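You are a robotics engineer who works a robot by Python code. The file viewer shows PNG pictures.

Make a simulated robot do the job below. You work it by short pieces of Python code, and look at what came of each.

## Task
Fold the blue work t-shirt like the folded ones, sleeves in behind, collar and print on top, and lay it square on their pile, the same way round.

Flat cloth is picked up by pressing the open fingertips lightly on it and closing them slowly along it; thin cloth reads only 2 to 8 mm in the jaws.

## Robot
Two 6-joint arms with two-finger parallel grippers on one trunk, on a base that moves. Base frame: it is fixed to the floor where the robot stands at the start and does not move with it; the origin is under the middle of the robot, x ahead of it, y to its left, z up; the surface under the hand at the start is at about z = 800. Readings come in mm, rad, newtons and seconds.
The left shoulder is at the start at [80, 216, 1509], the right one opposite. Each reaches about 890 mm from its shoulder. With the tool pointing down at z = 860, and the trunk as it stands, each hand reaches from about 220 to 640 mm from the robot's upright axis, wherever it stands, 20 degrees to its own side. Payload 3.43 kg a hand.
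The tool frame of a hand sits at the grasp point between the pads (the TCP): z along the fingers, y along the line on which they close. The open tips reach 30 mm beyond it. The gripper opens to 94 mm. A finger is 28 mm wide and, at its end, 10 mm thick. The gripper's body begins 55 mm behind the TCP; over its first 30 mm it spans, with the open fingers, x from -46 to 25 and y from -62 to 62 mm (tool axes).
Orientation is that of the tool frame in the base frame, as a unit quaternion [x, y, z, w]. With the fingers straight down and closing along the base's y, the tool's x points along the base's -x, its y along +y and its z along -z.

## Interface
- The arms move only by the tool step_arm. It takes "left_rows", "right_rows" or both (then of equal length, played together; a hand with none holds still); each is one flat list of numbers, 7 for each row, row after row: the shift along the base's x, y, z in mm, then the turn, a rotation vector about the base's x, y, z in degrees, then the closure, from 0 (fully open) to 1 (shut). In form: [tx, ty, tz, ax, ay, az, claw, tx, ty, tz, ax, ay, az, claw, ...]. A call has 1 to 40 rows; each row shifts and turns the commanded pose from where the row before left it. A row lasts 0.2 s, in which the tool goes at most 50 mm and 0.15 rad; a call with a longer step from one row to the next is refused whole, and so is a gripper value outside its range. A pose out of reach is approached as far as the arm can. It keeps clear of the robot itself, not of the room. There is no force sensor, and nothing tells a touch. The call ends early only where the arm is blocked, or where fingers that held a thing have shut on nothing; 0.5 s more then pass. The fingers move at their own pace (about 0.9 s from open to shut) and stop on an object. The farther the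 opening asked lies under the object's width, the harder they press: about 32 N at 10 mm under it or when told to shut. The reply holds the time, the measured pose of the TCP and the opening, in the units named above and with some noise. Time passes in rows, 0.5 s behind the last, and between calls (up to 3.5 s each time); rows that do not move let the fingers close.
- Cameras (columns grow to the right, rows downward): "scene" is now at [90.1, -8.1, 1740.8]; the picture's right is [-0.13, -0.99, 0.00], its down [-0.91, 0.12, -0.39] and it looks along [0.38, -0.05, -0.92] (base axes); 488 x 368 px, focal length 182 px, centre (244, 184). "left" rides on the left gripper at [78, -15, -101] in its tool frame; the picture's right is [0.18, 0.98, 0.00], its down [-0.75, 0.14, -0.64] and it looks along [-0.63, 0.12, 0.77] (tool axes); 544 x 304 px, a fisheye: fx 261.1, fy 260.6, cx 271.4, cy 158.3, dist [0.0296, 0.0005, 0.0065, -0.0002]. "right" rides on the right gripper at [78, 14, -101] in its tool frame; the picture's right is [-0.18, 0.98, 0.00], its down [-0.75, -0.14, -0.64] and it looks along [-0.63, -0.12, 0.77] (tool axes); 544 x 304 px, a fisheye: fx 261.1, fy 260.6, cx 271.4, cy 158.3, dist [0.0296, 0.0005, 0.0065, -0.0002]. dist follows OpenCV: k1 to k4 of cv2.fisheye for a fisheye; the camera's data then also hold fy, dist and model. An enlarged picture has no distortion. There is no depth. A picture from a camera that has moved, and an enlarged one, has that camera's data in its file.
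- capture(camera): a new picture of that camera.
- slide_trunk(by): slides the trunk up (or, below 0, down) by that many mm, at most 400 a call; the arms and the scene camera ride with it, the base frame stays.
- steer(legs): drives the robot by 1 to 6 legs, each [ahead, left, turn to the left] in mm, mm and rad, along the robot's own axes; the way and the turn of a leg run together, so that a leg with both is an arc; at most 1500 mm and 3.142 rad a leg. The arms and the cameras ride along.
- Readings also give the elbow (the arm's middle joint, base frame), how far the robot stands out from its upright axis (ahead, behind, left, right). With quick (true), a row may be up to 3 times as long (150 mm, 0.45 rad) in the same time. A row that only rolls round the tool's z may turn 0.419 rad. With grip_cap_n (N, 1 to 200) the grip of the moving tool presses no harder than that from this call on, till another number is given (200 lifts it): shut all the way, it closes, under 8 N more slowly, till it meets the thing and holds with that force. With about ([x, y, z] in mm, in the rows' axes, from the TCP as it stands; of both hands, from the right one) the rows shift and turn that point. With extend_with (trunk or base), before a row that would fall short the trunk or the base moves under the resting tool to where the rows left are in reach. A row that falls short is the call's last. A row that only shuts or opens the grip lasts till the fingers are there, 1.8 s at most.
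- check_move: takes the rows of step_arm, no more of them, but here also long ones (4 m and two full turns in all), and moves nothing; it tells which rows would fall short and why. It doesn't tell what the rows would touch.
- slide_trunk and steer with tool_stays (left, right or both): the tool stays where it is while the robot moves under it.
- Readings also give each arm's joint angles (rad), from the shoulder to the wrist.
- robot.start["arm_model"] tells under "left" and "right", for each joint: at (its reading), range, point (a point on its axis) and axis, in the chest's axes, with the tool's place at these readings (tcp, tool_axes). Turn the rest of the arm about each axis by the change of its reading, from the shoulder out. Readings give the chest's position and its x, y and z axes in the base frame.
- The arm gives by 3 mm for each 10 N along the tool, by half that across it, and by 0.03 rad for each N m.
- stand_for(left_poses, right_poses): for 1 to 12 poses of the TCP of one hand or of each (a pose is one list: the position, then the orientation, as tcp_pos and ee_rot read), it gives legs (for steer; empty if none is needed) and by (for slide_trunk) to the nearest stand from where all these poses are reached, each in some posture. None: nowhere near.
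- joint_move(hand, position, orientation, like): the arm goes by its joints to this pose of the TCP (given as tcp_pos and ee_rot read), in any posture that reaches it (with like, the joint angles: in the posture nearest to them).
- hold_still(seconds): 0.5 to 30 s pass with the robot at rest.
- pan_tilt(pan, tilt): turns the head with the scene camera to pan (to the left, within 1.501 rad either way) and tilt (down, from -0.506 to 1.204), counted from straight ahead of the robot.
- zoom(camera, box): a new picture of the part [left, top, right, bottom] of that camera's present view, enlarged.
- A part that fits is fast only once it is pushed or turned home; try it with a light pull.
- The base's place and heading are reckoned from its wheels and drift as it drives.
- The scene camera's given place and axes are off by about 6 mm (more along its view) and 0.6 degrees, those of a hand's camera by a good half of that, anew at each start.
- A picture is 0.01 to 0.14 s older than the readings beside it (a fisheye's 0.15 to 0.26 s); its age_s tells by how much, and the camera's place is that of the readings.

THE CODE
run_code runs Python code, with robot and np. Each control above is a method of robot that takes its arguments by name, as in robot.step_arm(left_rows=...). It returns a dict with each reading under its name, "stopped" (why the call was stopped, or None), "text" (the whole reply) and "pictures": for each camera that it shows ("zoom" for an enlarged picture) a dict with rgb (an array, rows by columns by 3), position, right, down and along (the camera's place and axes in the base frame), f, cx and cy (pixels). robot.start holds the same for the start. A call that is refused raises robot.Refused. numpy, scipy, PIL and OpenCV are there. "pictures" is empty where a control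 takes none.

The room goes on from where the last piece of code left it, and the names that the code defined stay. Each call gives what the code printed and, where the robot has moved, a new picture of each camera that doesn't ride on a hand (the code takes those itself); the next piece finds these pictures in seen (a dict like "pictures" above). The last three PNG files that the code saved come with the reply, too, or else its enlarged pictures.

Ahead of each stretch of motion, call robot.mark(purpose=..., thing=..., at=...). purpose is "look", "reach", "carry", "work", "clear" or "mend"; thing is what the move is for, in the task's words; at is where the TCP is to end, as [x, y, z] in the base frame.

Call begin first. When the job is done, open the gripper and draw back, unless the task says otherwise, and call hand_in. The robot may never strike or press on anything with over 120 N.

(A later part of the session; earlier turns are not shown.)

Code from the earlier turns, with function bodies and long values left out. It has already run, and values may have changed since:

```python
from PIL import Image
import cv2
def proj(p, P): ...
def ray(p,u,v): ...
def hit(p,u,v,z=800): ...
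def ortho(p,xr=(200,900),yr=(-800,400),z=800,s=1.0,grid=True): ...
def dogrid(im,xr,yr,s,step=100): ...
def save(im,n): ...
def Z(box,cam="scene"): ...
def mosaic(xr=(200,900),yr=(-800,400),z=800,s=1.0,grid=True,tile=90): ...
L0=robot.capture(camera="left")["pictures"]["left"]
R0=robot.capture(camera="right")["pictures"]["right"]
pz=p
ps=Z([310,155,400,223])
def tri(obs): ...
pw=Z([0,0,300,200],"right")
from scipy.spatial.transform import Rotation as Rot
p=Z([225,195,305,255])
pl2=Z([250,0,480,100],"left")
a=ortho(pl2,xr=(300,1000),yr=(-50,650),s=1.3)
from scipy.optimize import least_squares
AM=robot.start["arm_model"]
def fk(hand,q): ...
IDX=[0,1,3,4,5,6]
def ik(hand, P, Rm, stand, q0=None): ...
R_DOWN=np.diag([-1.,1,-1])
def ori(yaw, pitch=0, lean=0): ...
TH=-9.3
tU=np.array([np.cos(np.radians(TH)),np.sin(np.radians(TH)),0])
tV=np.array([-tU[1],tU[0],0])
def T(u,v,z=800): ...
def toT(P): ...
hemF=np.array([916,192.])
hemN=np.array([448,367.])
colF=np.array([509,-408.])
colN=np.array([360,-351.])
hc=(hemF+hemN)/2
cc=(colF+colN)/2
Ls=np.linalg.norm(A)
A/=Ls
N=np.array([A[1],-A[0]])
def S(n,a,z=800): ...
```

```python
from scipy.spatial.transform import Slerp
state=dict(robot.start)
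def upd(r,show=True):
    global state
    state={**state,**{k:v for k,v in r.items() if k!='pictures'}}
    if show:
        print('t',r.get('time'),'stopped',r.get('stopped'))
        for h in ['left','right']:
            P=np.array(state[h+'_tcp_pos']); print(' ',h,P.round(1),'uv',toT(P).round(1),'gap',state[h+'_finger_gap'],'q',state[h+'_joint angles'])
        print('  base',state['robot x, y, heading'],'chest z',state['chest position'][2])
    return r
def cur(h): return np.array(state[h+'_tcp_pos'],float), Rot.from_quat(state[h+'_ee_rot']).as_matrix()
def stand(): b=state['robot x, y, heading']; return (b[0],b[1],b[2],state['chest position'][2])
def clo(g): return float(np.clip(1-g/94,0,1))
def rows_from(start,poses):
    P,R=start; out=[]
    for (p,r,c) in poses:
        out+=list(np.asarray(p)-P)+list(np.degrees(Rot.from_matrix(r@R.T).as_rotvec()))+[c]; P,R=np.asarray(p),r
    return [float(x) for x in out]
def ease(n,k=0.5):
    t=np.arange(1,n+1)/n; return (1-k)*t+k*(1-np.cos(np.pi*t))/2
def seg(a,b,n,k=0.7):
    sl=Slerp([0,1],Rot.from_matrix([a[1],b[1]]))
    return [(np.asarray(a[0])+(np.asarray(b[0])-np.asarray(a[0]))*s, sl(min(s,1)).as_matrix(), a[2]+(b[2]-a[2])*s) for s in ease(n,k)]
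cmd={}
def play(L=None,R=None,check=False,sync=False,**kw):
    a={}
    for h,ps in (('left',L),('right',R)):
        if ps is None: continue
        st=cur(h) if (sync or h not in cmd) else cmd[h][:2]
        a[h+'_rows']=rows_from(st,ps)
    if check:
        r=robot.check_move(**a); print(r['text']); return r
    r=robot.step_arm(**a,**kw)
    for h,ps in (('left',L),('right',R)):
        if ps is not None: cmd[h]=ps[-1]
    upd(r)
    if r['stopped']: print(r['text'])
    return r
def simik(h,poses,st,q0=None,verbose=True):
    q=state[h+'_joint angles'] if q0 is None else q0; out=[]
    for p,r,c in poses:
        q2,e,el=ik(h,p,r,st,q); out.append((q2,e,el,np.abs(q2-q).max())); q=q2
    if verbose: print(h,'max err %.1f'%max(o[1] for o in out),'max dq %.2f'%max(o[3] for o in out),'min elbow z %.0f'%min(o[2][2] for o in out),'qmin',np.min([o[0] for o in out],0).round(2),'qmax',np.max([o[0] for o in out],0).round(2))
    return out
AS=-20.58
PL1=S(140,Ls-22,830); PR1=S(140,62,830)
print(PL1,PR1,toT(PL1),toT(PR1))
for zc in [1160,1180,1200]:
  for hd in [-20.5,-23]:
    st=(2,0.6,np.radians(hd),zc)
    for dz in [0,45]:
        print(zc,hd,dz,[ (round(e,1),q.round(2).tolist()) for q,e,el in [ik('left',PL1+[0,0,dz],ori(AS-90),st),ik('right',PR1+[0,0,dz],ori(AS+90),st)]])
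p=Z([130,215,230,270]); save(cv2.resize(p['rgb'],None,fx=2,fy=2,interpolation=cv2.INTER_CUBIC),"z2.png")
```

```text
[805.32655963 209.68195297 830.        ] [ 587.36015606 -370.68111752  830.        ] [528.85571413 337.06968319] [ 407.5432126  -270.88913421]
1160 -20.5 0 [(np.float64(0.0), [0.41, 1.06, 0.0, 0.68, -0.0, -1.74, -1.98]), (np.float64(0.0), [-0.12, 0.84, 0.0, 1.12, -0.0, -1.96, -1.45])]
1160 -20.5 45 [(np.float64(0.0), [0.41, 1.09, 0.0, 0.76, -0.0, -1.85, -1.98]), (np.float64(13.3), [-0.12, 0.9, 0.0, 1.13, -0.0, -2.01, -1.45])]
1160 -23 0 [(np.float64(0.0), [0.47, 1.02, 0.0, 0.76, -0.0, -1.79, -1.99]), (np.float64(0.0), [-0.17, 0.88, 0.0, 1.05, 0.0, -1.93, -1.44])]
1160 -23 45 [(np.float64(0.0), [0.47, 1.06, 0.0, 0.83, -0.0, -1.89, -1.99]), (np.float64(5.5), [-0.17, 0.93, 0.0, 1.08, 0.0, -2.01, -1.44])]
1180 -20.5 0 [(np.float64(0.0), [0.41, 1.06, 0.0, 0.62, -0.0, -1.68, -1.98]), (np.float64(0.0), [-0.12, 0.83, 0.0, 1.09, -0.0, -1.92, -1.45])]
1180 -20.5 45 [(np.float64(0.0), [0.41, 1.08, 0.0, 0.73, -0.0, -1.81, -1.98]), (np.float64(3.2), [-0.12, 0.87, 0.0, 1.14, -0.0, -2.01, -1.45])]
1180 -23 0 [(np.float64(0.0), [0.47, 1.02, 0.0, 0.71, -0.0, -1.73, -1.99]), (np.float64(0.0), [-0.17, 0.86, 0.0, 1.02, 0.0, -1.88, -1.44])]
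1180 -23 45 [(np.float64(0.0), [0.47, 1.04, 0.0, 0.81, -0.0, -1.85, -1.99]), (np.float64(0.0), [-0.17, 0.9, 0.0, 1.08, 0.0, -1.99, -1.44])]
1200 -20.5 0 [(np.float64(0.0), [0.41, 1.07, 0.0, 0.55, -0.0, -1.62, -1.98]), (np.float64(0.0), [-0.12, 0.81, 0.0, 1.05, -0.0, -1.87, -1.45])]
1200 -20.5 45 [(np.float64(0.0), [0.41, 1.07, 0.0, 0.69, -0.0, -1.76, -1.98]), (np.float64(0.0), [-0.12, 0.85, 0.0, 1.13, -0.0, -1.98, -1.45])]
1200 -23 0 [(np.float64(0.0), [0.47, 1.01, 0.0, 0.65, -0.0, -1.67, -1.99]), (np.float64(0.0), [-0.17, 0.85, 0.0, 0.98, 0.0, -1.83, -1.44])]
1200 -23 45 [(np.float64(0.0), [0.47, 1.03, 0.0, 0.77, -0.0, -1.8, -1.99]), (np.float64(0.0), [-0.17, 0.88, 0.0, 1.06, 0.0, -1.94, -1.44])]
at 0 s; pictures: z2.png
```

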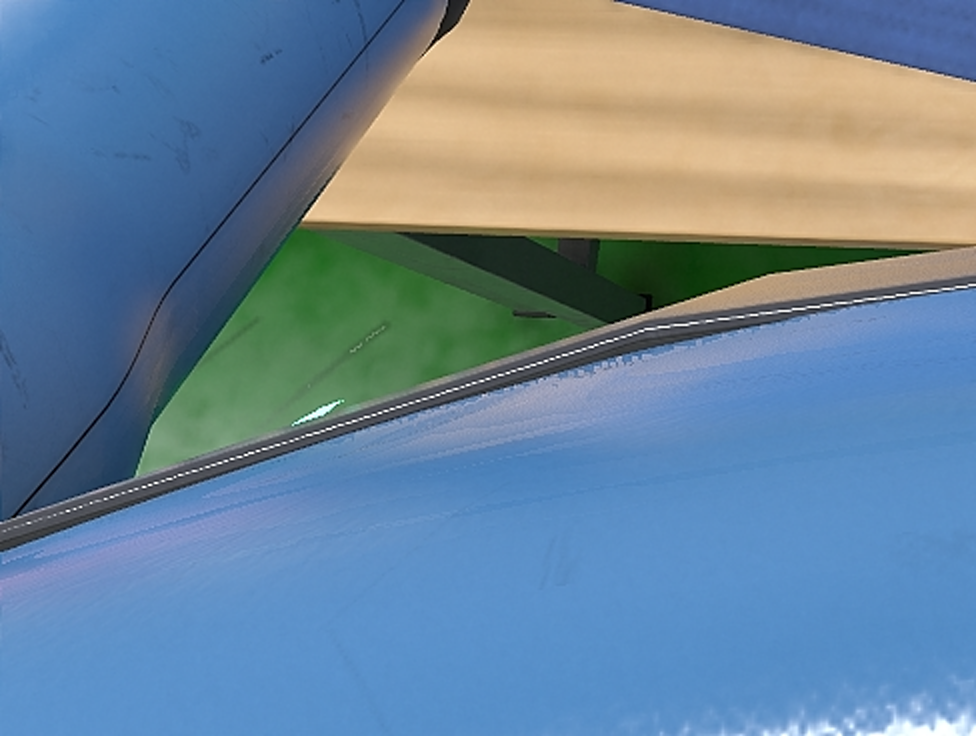

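```python
robot.mark(purpose="reach",thing="blue work t-shirt, far fold line at hem and shoulder",at=PL1.tolist())
upd(robot.steer(legs=[[0,0,-0.40]]))
DZ=state['chest position'][2]-1200
g0=clo(70)
Lp=seg((*cur('left'),0),(PL1+[0,0,DZ+40],ori(AS-90),g0),15,0.6)
Rp=seg((*cur('right'),0),(PR1+[0,0,DZ+40],ori(AS+90),g0),15,0.6)
simik('left',Lp,stand()); simik('right',Rp,stand())
play(Lp,Rp,check=True,sync=True)
```

```text
t 1.8 stopped None
  left [ 637.9  -36.1 1100.1] uv [403.3  67.5] gap 94.0 q [-0.012, 0.534, 0.0, 1.44, -0.002, -1.974, 0.012]
  right [ 322.3 -469.7 1049.1] uv [ 162.  -411.4] gap 94.0 q [0.237, 0.185, 0.0, 1.803, 0.0, -1.988, -0.237]
  base [0.8, 1.8, -0.391] chest z 1508.4
left max err 0.0 max dq 0.18 min elbow z 1218 qmin [ 0.    0.54  0.    0.73 -0.   -1.98 -1.99] qmax [ 0.45  1.04  0.    1.43 -0.   -1.77 -0.05]
right max err 9.2 max dq 0.11 min elbow z 1161 qmin [-0.16  0.2   0.    1.06 -0.   -2.01 -1.45] qmax [ 0.22  0.88  0.    1.79 -0.   -1.93 -0.28]
right hand would fall short: row 4, 5, 7, 9 (row 4: joint 5 at its end (1 is at the shoulder); short by 22.0 mm and 0.105 rad; another posture of the arm reaches the last pose; with extend_with the robot looks for a place from which the rows are in reach)
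at 2 s; pictures: scene
```

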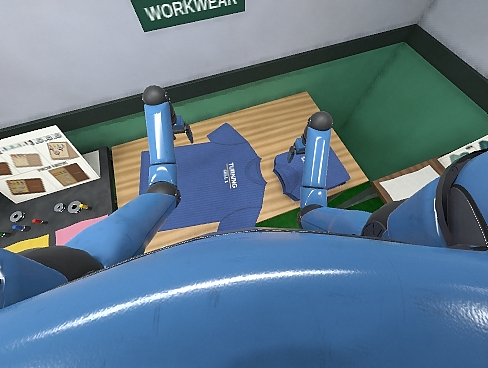

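```python
p=Z([340,110,488,225]); save(cv2.resize(p['rgb'],None,fx=2,fy=2,interpolation=cv2.INTER_CUBIC),"z2.png"); pside=p
z0=cur('right')[0][2]; z1=Rp[-1][0][2]
Rp2=[]
for (P,R,c),s in zip(Rp,ease(15,0.6)):
    P=P.copy(); P[2]=z0+(z1-z0)*s**1.8; Rp2.append((P,R,c))
simik('right',Rp2,stand())
r=play(Lp,Rp2,check=True,sync=True)
if 'fall short' not in r['text'] or 'no row' in r['text'].lower():
    play(Lp,Rp2,sync=True)
    upd(robot.slide_trunk(by=-DZ)); cmd.clear()
    for c in ["left","right"]:
        p=robot.capture(camera=c)["pictures"][c]; globals()['C'+c[0]]=p
        Image.fromarray(p['rgb']).resize((1088,608),Image.LANCZOS).save(c+".png")
```

```text
right max err 0.0 max dq 0.11 min elbow z 1161 qmin [-0.16  0.2   0.    1.06 -0.   -1.98 -1.45] qmax [ 0.22  0.88  0.    1.78 -0.   -1.93 -0.28]
every row is in reach
t 5.4 stopped None
  left [ 805.   209.  1179.1] uv [528.6 336.3] gap 69.8 q [0.456, 1.04, 0.0, 0.731, 0.002, -1.773, -1.997]
  right [ 586.9 -371.6 1178.5] uv [ 407.2 -271.9] gap 69.8 q [-0.161, 0.876, 0.0, 1.058, -0.003, -1.937, -1.445]
  base [0.7, 1.7, -0.391] chest z 1508.4
t 9.3 stopped None
  left [804.8 209.4 870.9] uv [528.4 336.7] gap 69.8 q [0.456, 1.038, 0.0, 0.74, 0.002, -1.78, -1.995]
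  right [ 587.  -370.8  870.2] uv [ 407.2 -271.1] gap 69.8 q [-0.161, 0.878, 0.0, 1.063, -0.003, -1.943, -1.443]
  base [0.7, 1.7, -0.391] chest z 1198.7
at 9 s; pictures: scene, z2.png, left.png, right.png
```

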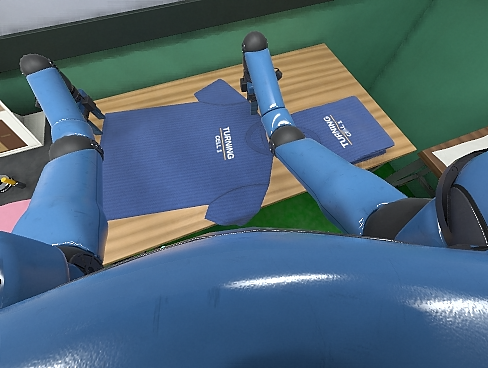

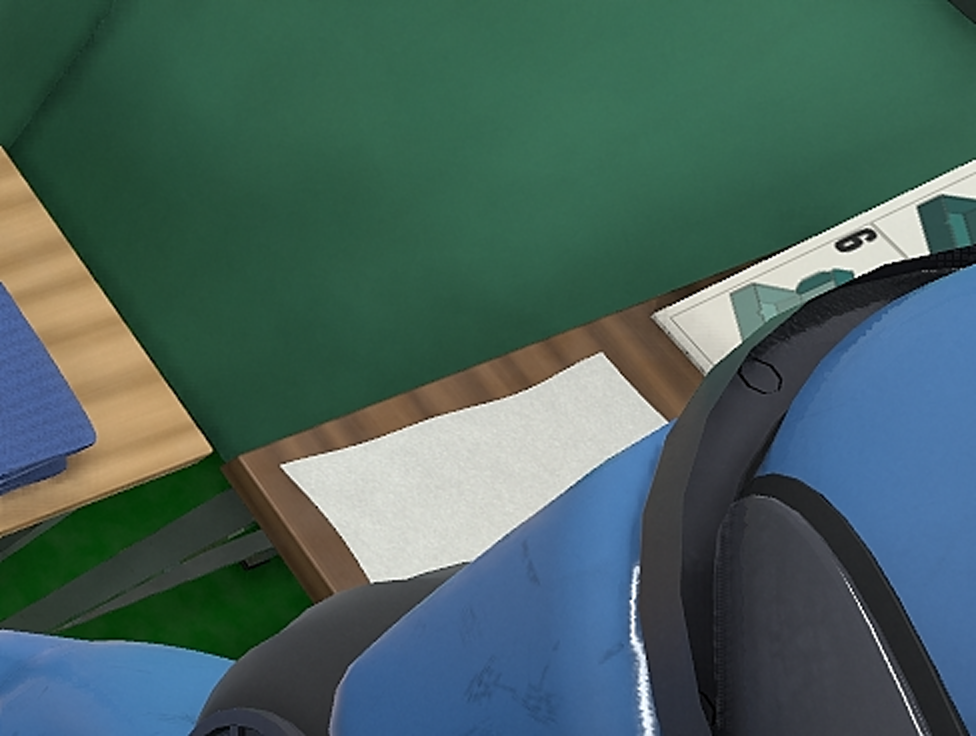

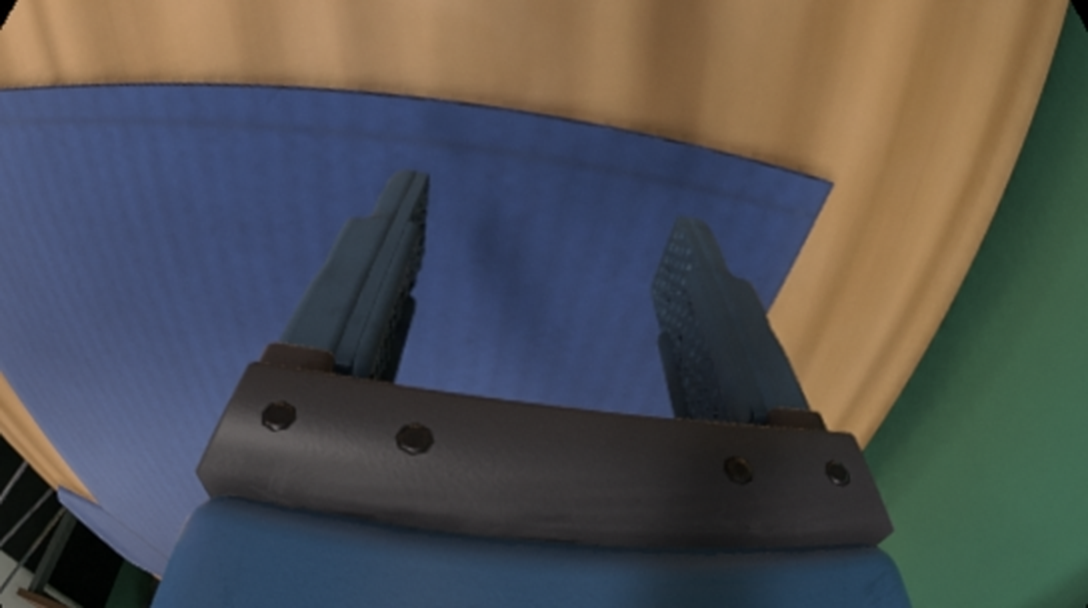

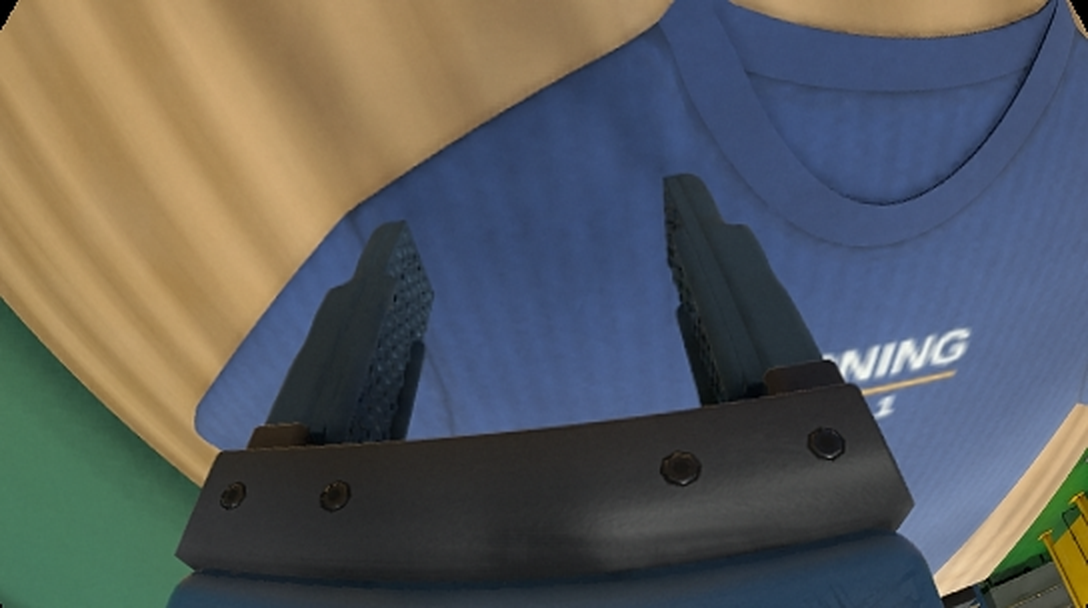

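```python
def orthoF(p,F,ar,br,z=800,s=1.0,step=50,marks=()):
    # F(a,b,z): frame; picture up = +a, left = +b
    As=np.arange(ar[1],ar[0],-1/s); Bs=np.arange(br[1],br[0],-1/s)
    o=F(0,0,z); ea=F(1,0,z)-o; eb=F(0,1,z)-o
    P=o+As[:,None,None]*ea+Bs[None,:,None]*eb
    ps=p if isinstance(p,list) else [p]
    out=np.zeros(P.shape,np.uint8)
    for p in ps:
        u,v=proj(p,P); m=(u>2)&(u<p['rgb'].shape[1]-3)&(v>2)&(v<p['rgb'].shape[0]-3)
        im=cv2.remap(p['rgb'],u.astype(np.float32),v.astype(np.float32),cv2.INTER_CUBIC); out[m]=im[m]
    if step: out=dogrid(out,ar,br,s,step)
    for M in marks:
        d=np.asarray(M)-o; cv2.drawMarker(out,(int((br[1]-d@eb)*s),int((ar[1]-d@ea)*s)),(255,0,0),cv2.MARKER_CROSS,14,1)
    return out
def tiles(F,ar,br,z=800,tile=100):
    sc=robot.capture(camera="scene")["pictures"]["scene"]
    P=np.array([F(a,b,z) for a in np.linspace(*ar,6) for b in np.linspace(*br,6)])
    u,v=proj(sc,P); u0,u1,v0,v1=max(0,u.min()),min(488,u.max()),max(0,v.min()),min(368,v.max())
    th=int(tile*368/488); out=[sc]
    for a in range(int(u0),int(u1),tile-6):
        for b in range(int(v0),int(v1),th-6):
            a2=min(a,488-tile); b2=min(b,368-th); out.append(Z([a2,b2,a2+tile,b2+th]))
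    return out
a=orthoF(Cl,S,(0,300),(560,780),s=2.5,marks=[cur('left')[0]]); b=orthoF(Cr,S,(0,300),(-40,180),s=2.5,marks=[cur('right')[0]])
save(np.hstack([a,b]),"h.png")
print(tri([(Cl,833/2,183/2),(L0,477/2,349/2)]))
print(tri([(Cr,657/2,22/2),(R0,437/2,160/2)]))
print(tri([(Cr,345/2,213/2),(R0,484/2,300/2)]))
tl=tiles(T,(-50,400),(-850,-250),848)
save(orthoF(tl,T,(-50,400),(-850,-250),848,s=1.8),"m0.png"); tl_pile=tl
save(orthoF(pside,T,(-500,200),(-1500,-600),800,s=1,step=100),"m1.png")
```

```text
(array([913.49834709, 194.0939536 , 802.76420886]), [np.float64(2.0245640972963113), np.float64(2.024564097296419)])
(array([ 527.90632514, -400.06170115,  800.40092624]), [np.float64(0.9607873595586012), np.float64(0.9607873595587124)])
(array([ 662.54653456, -398.97685143,  796.01491   ]), [np.float64(0.8082524777212203), np.float64(0.8082524777212081)])
at 9 s; pictures: h.png, m0.png, m1.png
```

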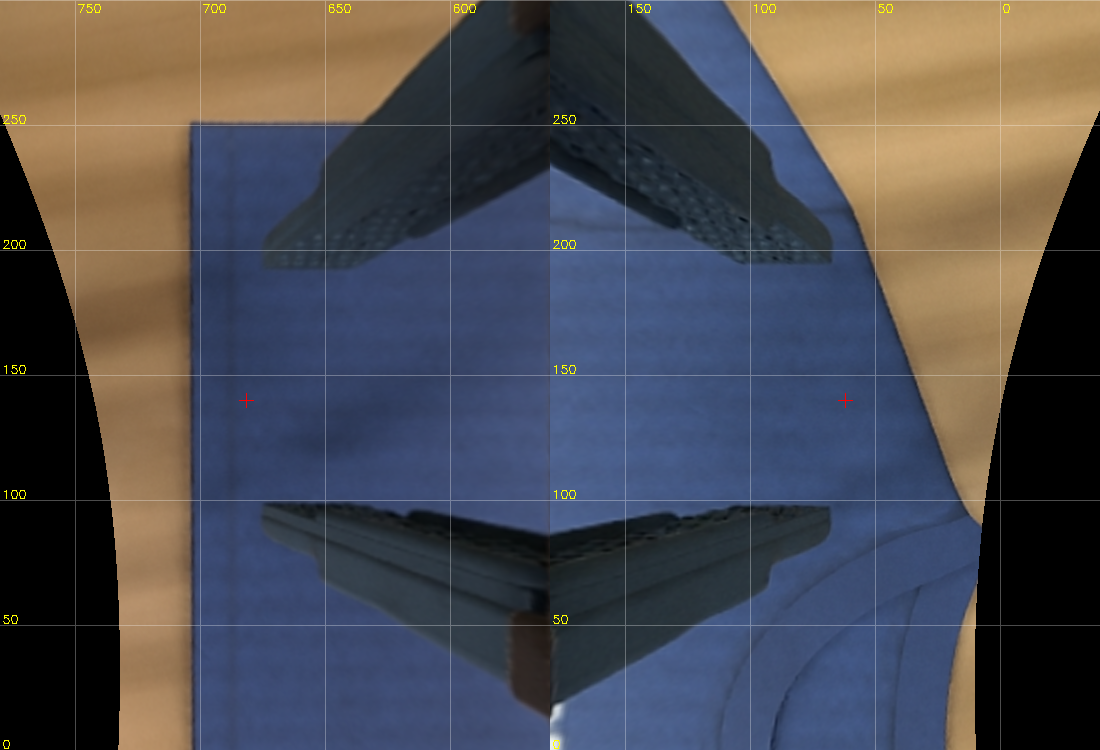

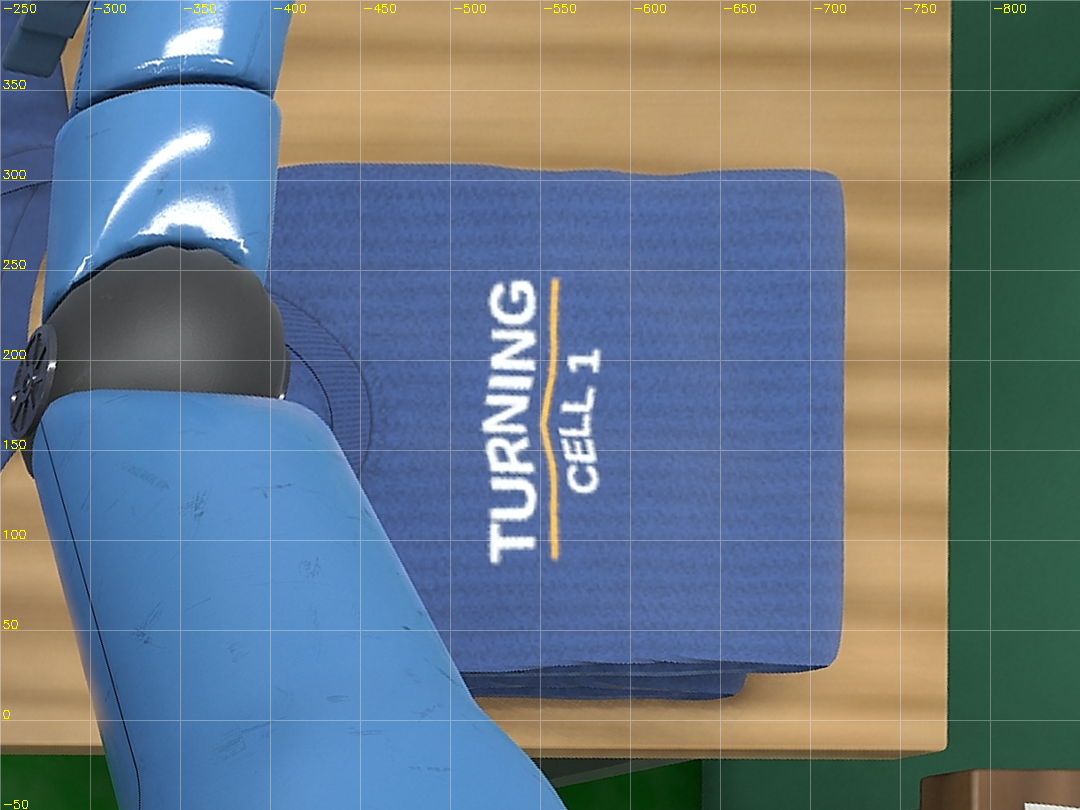

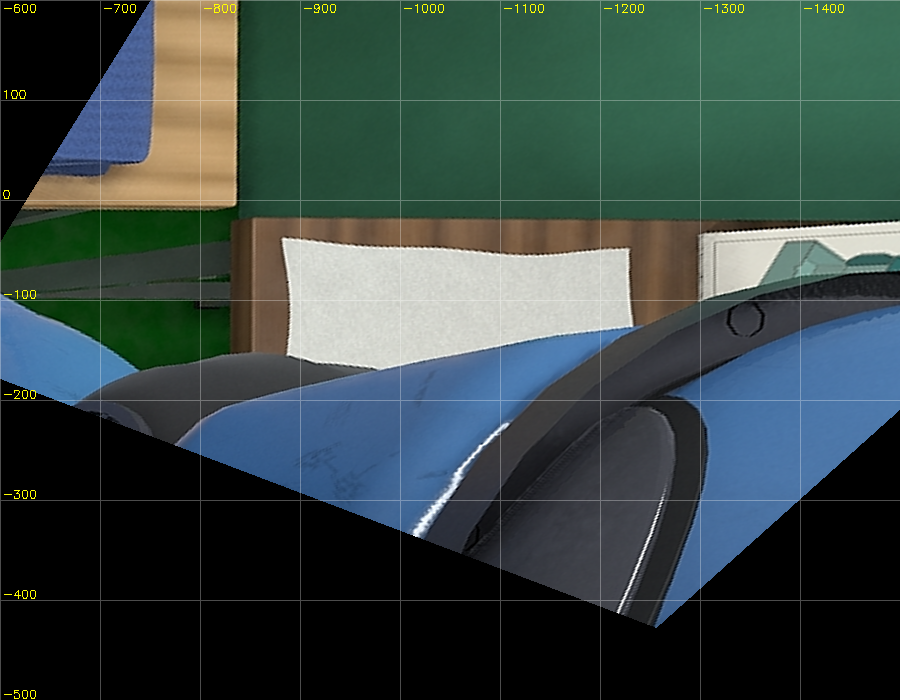

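```python
Lp=seg((*cur('left'),g0),(PL1+[0,0,-1],ori(AS-90),g0),5,1.0)
Rp=seg((*cur('right'),g0),(PR1+[0,0,-1],ori(AS+90),g0),5,1.0)
play(Lp,Rp,sync=True)
def hands(scale=1.6):
    global Cl,Cr
    Cl=robot.capture(camera="left")["pictures"]["left"]; Cr=robot.capture(camera="right")["pictures"]["right"]
    save(cv2.resize(np.vstack([Cl['rgb'],Cr['rgb']]),None,fx=scale,fy=scale,interpolation=cv2.INTER_CUBIC),"hands.png")
hands()
for h in ['left','right']: print(h,np.degrees(Rot.from_matrix(cur(h)[1]@cmd[h][1].T).as_rotvec()).round(2))
```

```text
t 10.6 stopped None
  left [805.4 209.4 833. ] uv [529.  336.8] gap 69.8 q [0.456, 1.042, 0.0, 0.609, 0.002, -1.649, -1.997]
  right [ 586.6 -371.8  832.5] uv [ 407.  -272.1] gap 69.8 q [-0.157, 0.85, 0.0, 0.99, 0.005, -1.84, -1.445]
  base [0.7, 1.7, -0.391] chest z 1199.5
left [-0.03 -0.16 -0.1 ]
right [ 0.32 -0.06 -0.04]
at 11 s; pictures: scene, hands.png
```

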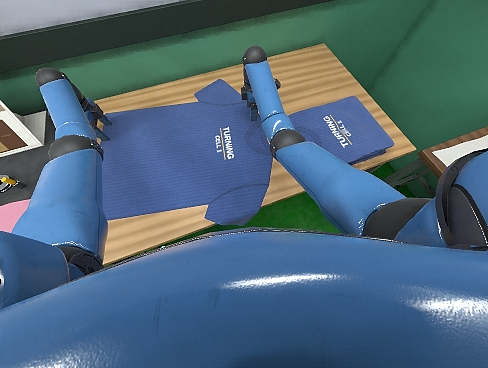

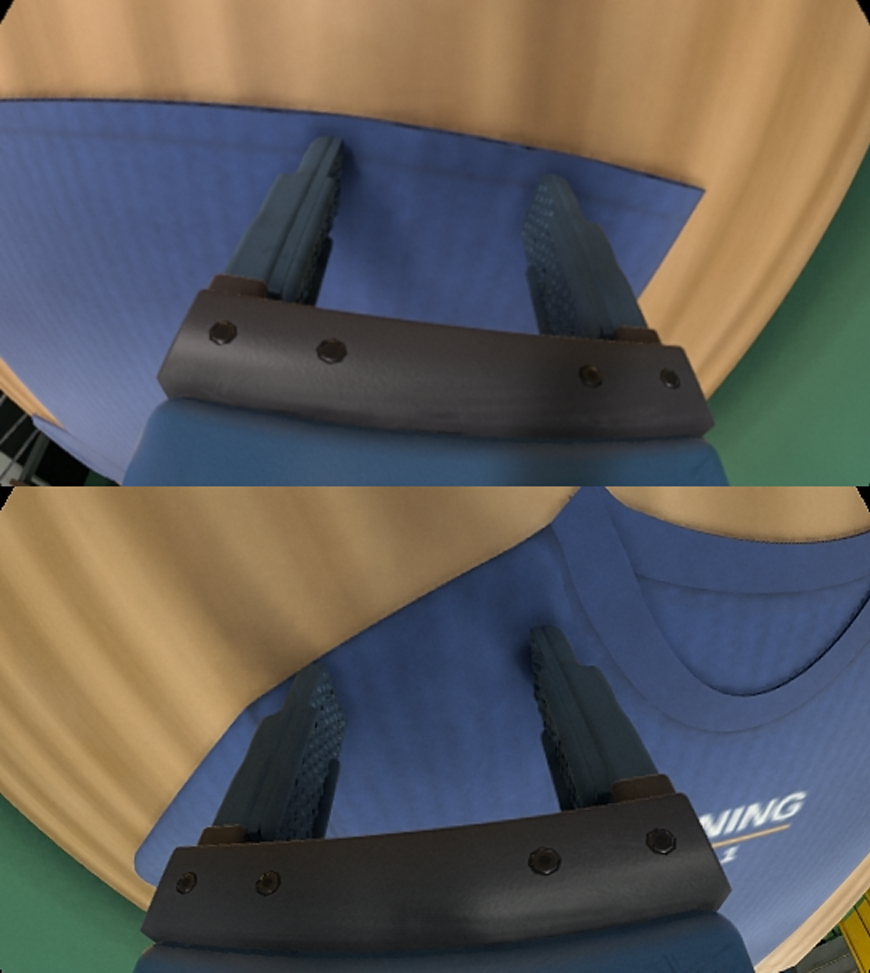

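```python
def closing(h,g_from,n=10,dz=0,hold=2):
    P,R,_=cmd[h]; out=[]
    for i in range(1,n+1):
        g=g_from+(14-g_from)*i/(n-1) if i<n else 0
        out.append((P+np.array([0,0,dz]),R,clo(g)))
    return out+[out[-1]]*hold
play(closing('left',70,dz=1),closing('right',70,dz=1))
hands()
```

```text
t 23.2 stopped None
  left [805.2 209.3 833.1] uv [528.8 336.7] gap 7.6 q [0.454, 1.028, 0.0, 0.641, -0.003, -1.658, -1.993]
  right [ 586.5 -371.4  832.6] uv [ 406.8 -271.7] gap 6.5 q [-0.157, 0.845, 0.0, 1.0, 0.005, -1.841, -1.449]
  base [0.7, 1.7, -0.391] chest z 1199.2
at 23 s; pictures: scene, hands.png
```

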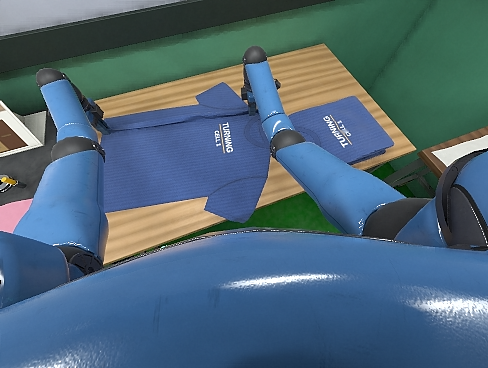

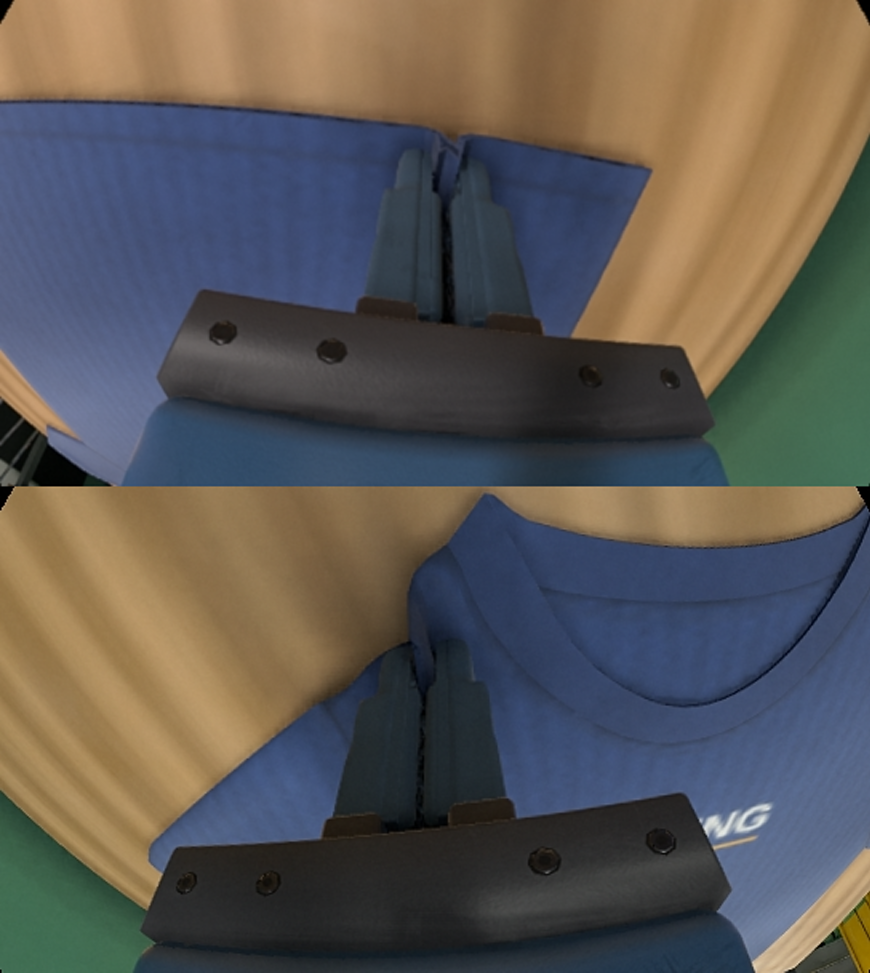

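```python
a=orthoF(Cl,S,(0,300),(560,780),802,s=2.5,marks=[cur('left')[0]]); b=orthoF(Cr,S,(0,300),(-40,180),802,s=2.5,marks=[cur('right')[0]])
save(np.hstack([a,b]),"h.png")
tl=tiles(S,(-450,450),(-50,760),802,tile=120)
save(orthoF(tl,S,(-450,450),(-50,760),802,s=1.1,step=100),"m0.png")
def oriF(h,yaw,fwd):
    # closing along the hand's 'ahead' direction, fingers tilted ahead by fwd
    return Rot.from_euler('z',yaw,degrees=True).as_matrix()@Rot.from_euler('y',-fwd,degrees=True).as_matrix()@ori(-90 if h=='left' else 90)
Wd=np.linalg.norm(PL1-PR1); print(Wd)
st=(0.7,1.7,np.radians(TH),1508)
for (u,z,f) in [(600,1370,70),(600,1370,55),(560,1370,55),(300,1100,50),(60,835,45),(60,835,30)]:
    print(u,z,f,[(round(e,1),q.round(2).tolist(),el.round().tolist()) for q,e,el in [ik('left',T(u,410,z),oriF('left',TH,f),st,state['left_joint angles']),ik('right',T(u,410-Wd,z),oriF('right',TH,f),st,state['right_joint angles'])]])
```

```text
619.9440673803566
600 1370 70 [(np.float64(0.0), [0.33, 0.88, 0.0, 1.25, 0.38, -0.96, -1.92], [412.0, 252.0, 1304.0]), (np.float64(0.0), [-0.01, 0.79, 0.0, 1.43, -0.01, -0.99, -1.56], [324.0, -268.0, 1279.0])]
600 1370 55 [(np.float64(0.0), [0.32, 1.01, 0.0, 1.12, 0.28, -1.22, -1.86], [437.0, 252.0, 1348.0]), (np.float64(0.0), [-0.01, 0.93, 0.0, 1.31, -0.01, -1.28, -1.57], [353.0, -272.0, 1320.0])]
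560 1370 55 [(np.float64(0.0), [0.34, 0.91, 0.0, 1.35, 0.28, -1.34, -1.84], [418.0, 256.0, 1314.0]), (np.float64(0.0), [-0.01, 0.83, 0.0, 1.52, -0.01, -1.39, -1.57], [333.0, -269.0, 1291.0])]
300 1100 50 [(np.float64(0.0), [0.58, 0.02, 0.0, 1.94, 0.46, -1.21, -2.14], [154.0, 219.0, 1147.0]), (np.float64(0.0), [-0.01, -0.14, 0.0, 2.1, -0.01, -1.09, -1.56], [32.0, -222.0, 1144.0])]
60 835 45 [(np.float64(24.2), [1.12, -0.31, 0.0, 1.49, 0.76, -0.98, -3.0], [72.0, 140.0, 1152.0]), (np.float64(0.0), [-0.06, -0.6, 0.0, 1.58, -0.22, -0.2, -1.32], [-130.0, -206.0, 1189.0])]
60 835 30 [(np.float64(0.0), [1.05, -0.29, 0.0, 1.53, 0.53, -1.03, -2.85], [72.0, 149.0, 1150.0]), (np.float64(0.0), [-0.04, -0.56, 0.0, 1.69, -0.03, -0.61, -1.51], [-116.0, -204.0, 1182.0])]
at 23 s; pictures: h.png, m0.png
```

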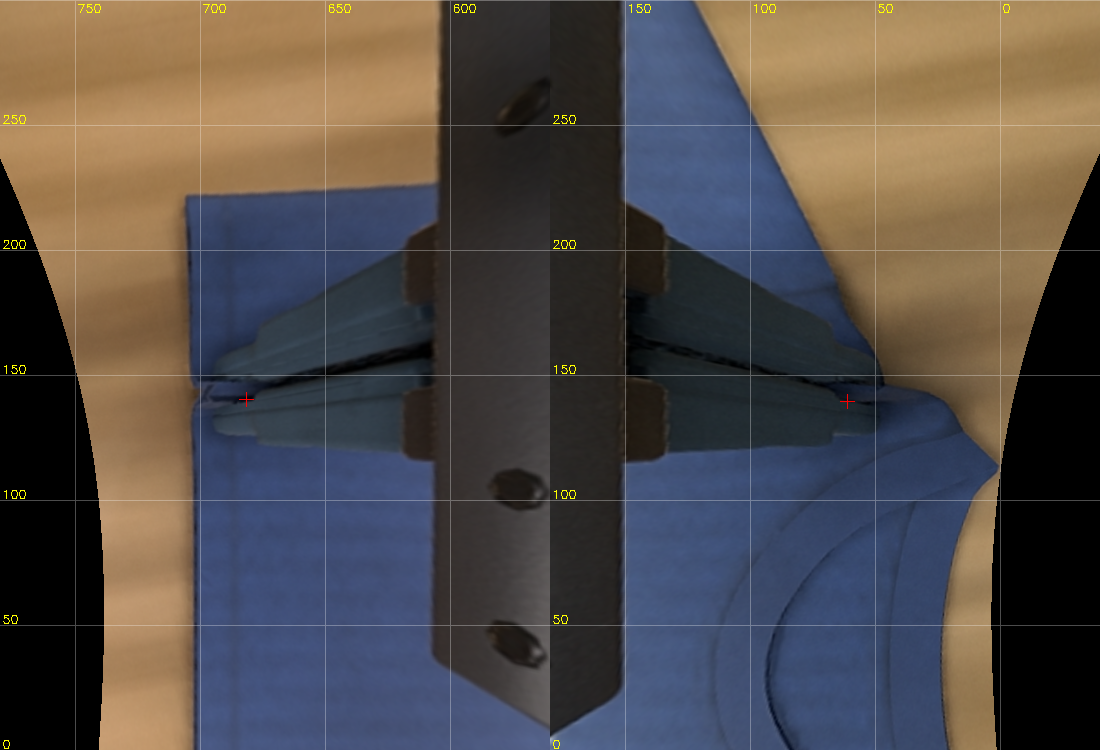

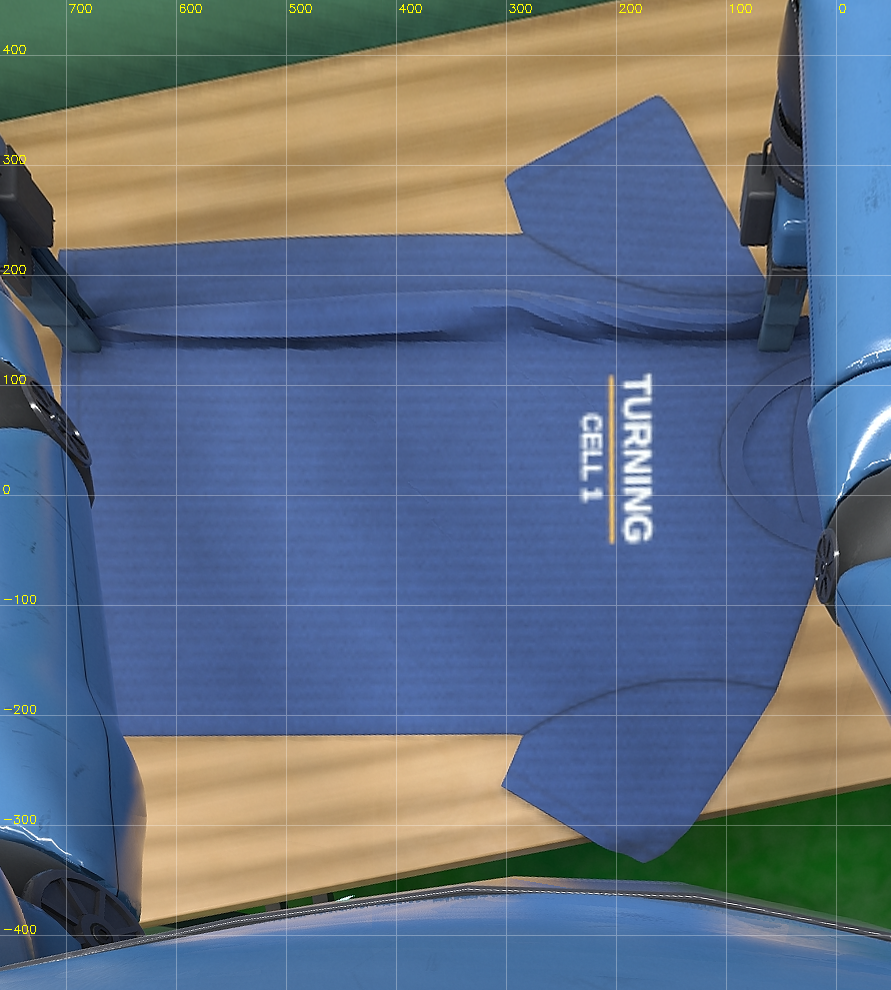

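```python
VL=385; W1=Wd+2
robot.mark(purpose="work",thing="blue work t-shirt: lift by the fold line so the first sleeve falls behind",at=T(580,VL,1350).tolist())
upd(robot.slide_trunk(by=308)); cmd.clear()
Lp=seg((*cur('left'),1),(T(580,VL,1350),oriF('left',TH,55),1),14,0.8)
Rp=seg((*cur('right'),1),(T(580,VL-W1,1350),oriF('right',TH,55),1),14,0.8)
# keep the span constant on the way
def fixspan(Lp,Rp,w0,w1):
    L2=[];R2=[]
    for i,(a,b) in enumerate(zip(Lp,Rp)):
        w=w0+(w1-w0)*(i+1)/len(Lp); m=(a[0]+b[0])/2; d=(a[0]-b[0]); d/=np.linalg.norm(d)
        L2.append((m+d*w/2,a[1],a[2])); R2.append((m-d*w/2,b[1],b[2]))
    return L2,R2
Lp,Rp=fixspan(Lp,Rp,np.linalg.norm(cur('left')[0]-cur('right')[0]),W1)
simik('left',Lp,stand()); simik('right',Rp,stand())
play(Lp,Rp,check=True,sync=True)
hands()
p=Z([60,20,340,230]); save(cv2.resize(p['rgb'],None,fx=2,fy=2,interpolation=cv2.INTER_CUBIC),"z2.png")
```

```text
t 27.5 stopped None
  left [ 805.4  209.2 1136.8] uv [529.  336.6] gap 7.2 q [0.454, 1.028, 0.0, 0.627, -0.002, -1.651, -1.993]
  right [ 586.9 -371.5 1136.4] uv [ 407.2 -271.8] gap 4.0 q [-0.157, 0.841, 0.0, 0.995, 0.005, -1.834, -1.449]
  base [0.7, 1.7, -0.391] chest z 1508.6
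left max err 0.0 max dq 0.10 min elbow z 1286 qmin [ 0.45  0.81  0.    0.68  0.01 -1.7  -1.99] qmax [ 0.58  1.01  0.    1.48  0.29 -1.37 -1.84]
right max err 0.0 max dq 0.08 min elbow z 1296 qmin [-0.21  0.84  0.    1.   -0.   -1.82 -1.59] qmax [-0.15  0.98  0.    1.18  0.02 -1.14 -1.46]
every row is in reach
at 28 s; pictures: scene, hands.png, z2.png
```

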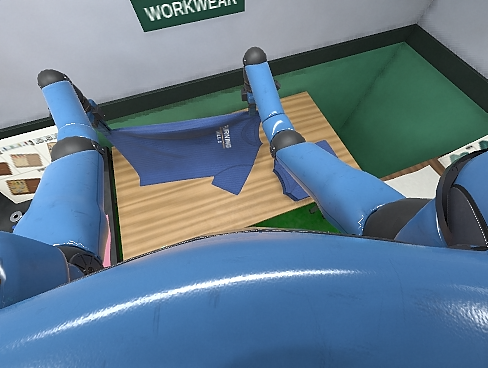

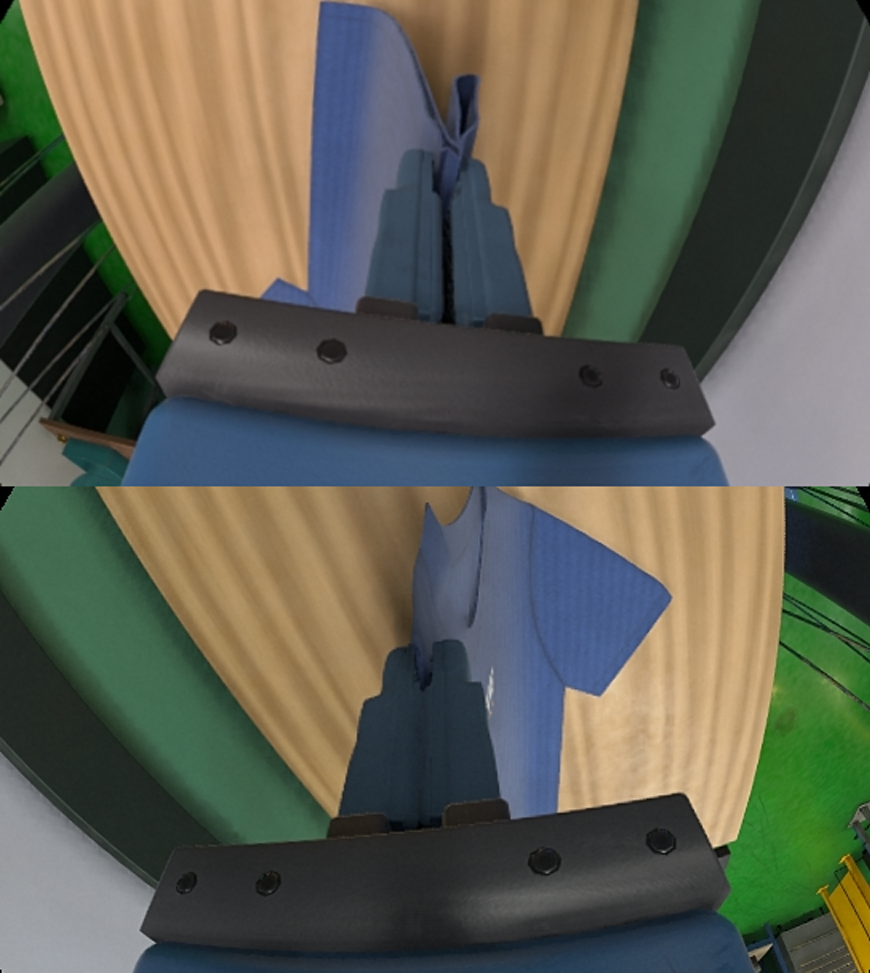

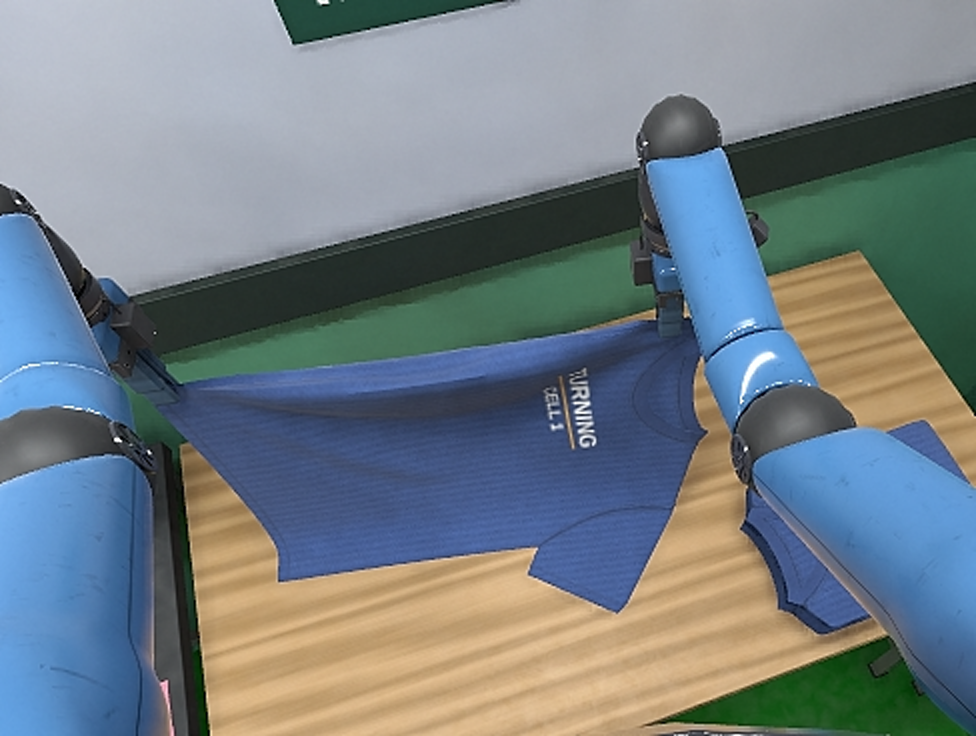

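```python
W1=Wd+4
Lp,Rp=fixspan(Lp,Rp,np.linalg.norm(cur('left')[0]-cur('right')[0]),W1)
play(Lp,Rp,sync=True)
def legs_to(u,v,hd_deg):
    x,y,h=state['robot x, y, heading']; P=T(u,v)[:2]-np.array([x,y]); dh=np.radians(hd_deg)-h
    # arc leg: displacement = V(dh) @ [ahead,left] in the start frame
    Pl=np.array([[np.cos(h),np.sin(h)],[-np.sin(h),np.cos(h)]])@P
    if abs(dh)>1e-6:
        V=np.array([[np.sin(dh),-(1-np.cos(dh))],[1-np.cos(dh),np.sin(dh)]])/dh; Pl=np.linalg.solve(V,Pl)
    return [[float(Pl[0]),float(Pl[1]),float(dh)]]
if min(state['left_finger_gap'],state['right_finger_gap'])>1.5:
    r=upd(robot.steer(legs=legs_to(-232,60,TH),tool_stays="both")); cmd.clear(); print(r['text'])
hands()
p=Z([110,10,390,220]); save(cv2.resize(p['rgb'],None,fx=2,fy=2,interpolation=cv2.INTER_CUBIC),"z2.png")
```

```text
t 32.3 stopped None
  left [ 863.2  249.8 1351.4] uv [579.5 386. ] gap 7.2 q [0.588, 0.817, 0.0, 1.48, 0.295, -1.381, -1.841]
  right [ 763.1 -366.2 1351.7] uv [ 580.2 -238.1] gap 4.0 q [-0.215, 0.986, 0.0, 1.119, 0.012, -1.145, -1.587]
  base [0.7, 1.7, -0.391] chest z 1508.7
t 35.1 stopped None
  left [ 863.8  249.2 1350.7] uv [580.2 385.5] gap 7.2 q [0.199, 0.867, 0.0, 1.365, 0.171, -1.283, -1.73]
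  right [ 763.8 -367.4 1351.4] uv [ 581.1 -239.1] gap 4.0 q [0.141, 0.859, 0.0, 1.388, 0.12, -1.293, -1.684]
  base [11.2, 57.6, -0.162] chest z 1508.7
time: 35.1
left_tcp_pos: [863.8, 249.2, 1350.7]
left_ee_rot: [0.675, 0.575, 0.299, 0.353]
left_finger_gap: 7.2
left_joint angles: [0.199, 0.867, 0.0, 1.365, 0.171, -1.283, -1.73]
left_elbow: [424.0, 268.0, 1303.0]
right_tcp_pos: [763.8, -367.4, 1351.4]
right_ee_rot: [-0.574, 0.676, -0.351, 0.3]
right_finger_gap: 4.0
right_joint angles: [0.141, 0.859, 0.0, 1.388, 0.12, -1.293, -1.684]
right_elbow: [339.0, -258.0, 1300.0]
trunk travel left (down, up): [-840.0, 0.0]
robot x, y, heading: [11.2, 57.6, -0.162]
stands out: [840.0, 350.0, 430.0, 400.0]
chest position: [10.7, 55.8, 1508.7]
chest axes: [[0.9867, -0.1624, -0.0009], [0.1624, 0.9867, 0.0007], [0.0008, -0.0008, 1.0]]
head pan, tilt: [-0.133, 1.173]
at 36 s; pictures: scene, hands.png, z2.png
```

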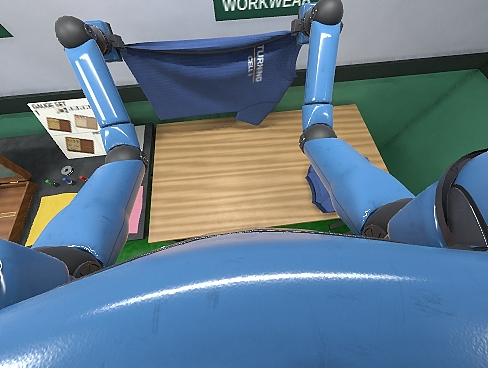

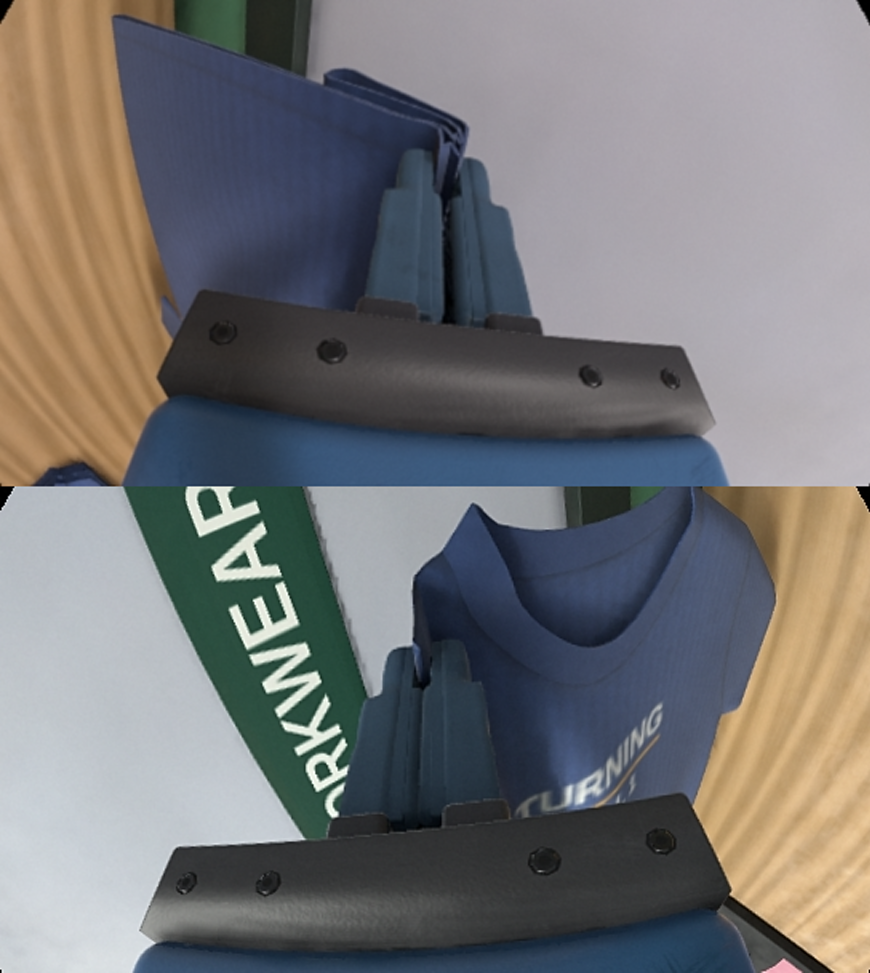

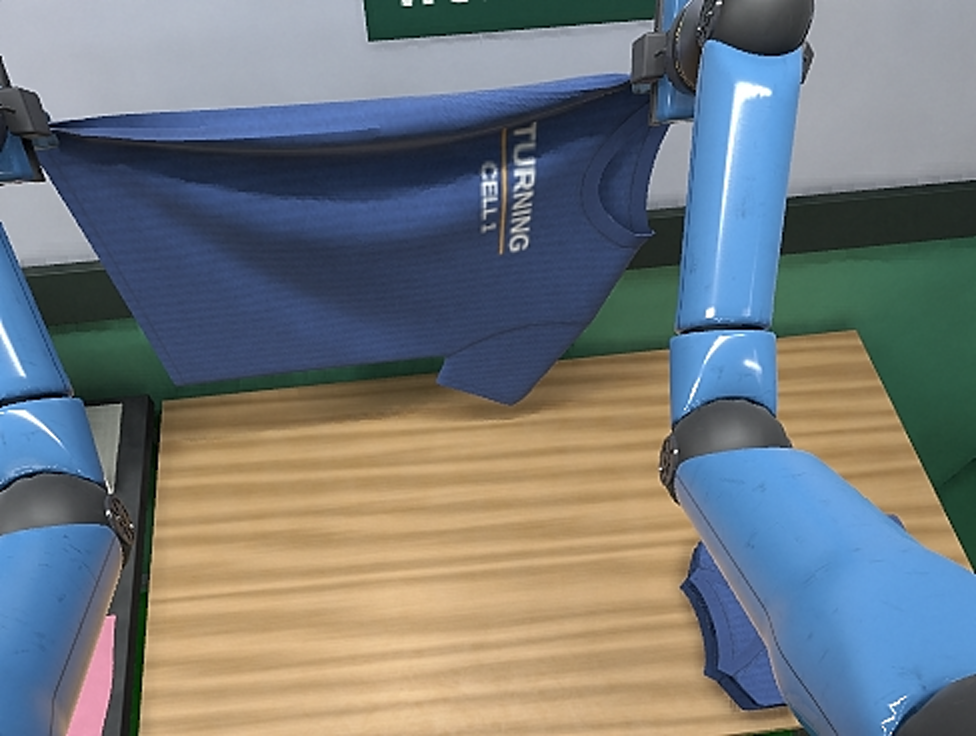

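```python
pzs=p
pa=Z([170,10,330,150],"left"); pb=Z([200,0,400,150],"right")
save(cv2.resize(np.hstack([pa['rgb'],pb['rgb']]),None,fx=1.3,fy=1.3,interpolation=cv2.INTER_CUBIC),"z1.png")
print(tri([(pzs,514/2,404/2),(Cr,776/1.6,(598-486.4)/1.6)]))
print(tri([(pzs,438/2,384/2),(Cr,740/1.6,(708-486.4)/1.6)]))
print(tri([(pzs,177/2,385/2),(Cl,113/1.6,(17)/1.6)]))
def Vp(z,v,u): return T(u,v,z)
tl=tiles(Vp,(780,1420),(-330,450),600,tile=140)
save(orthoF(tl,Vp,(780,1420),(-330,450),605,s=1.2,step=100),"m0.png")
```

```text
(array([ 796.71429372, -263.3367567 ,  861.71477465]), [np.float64(1.2912140123898994), np.float64(1.2912140123897993)])
(array([ 815.52964165, -136.2413869 ,  928.95686959]), [np.float64(1.2029824332575525), np.float64(1.2029824332576642)])
(array([892.96867347, 258.19291717, 973.32232325]), [np.float64(0.035347811432621334), np.float64(0.035347811432655245)])
at 36 s; pictures: z1.png, m0.png
```

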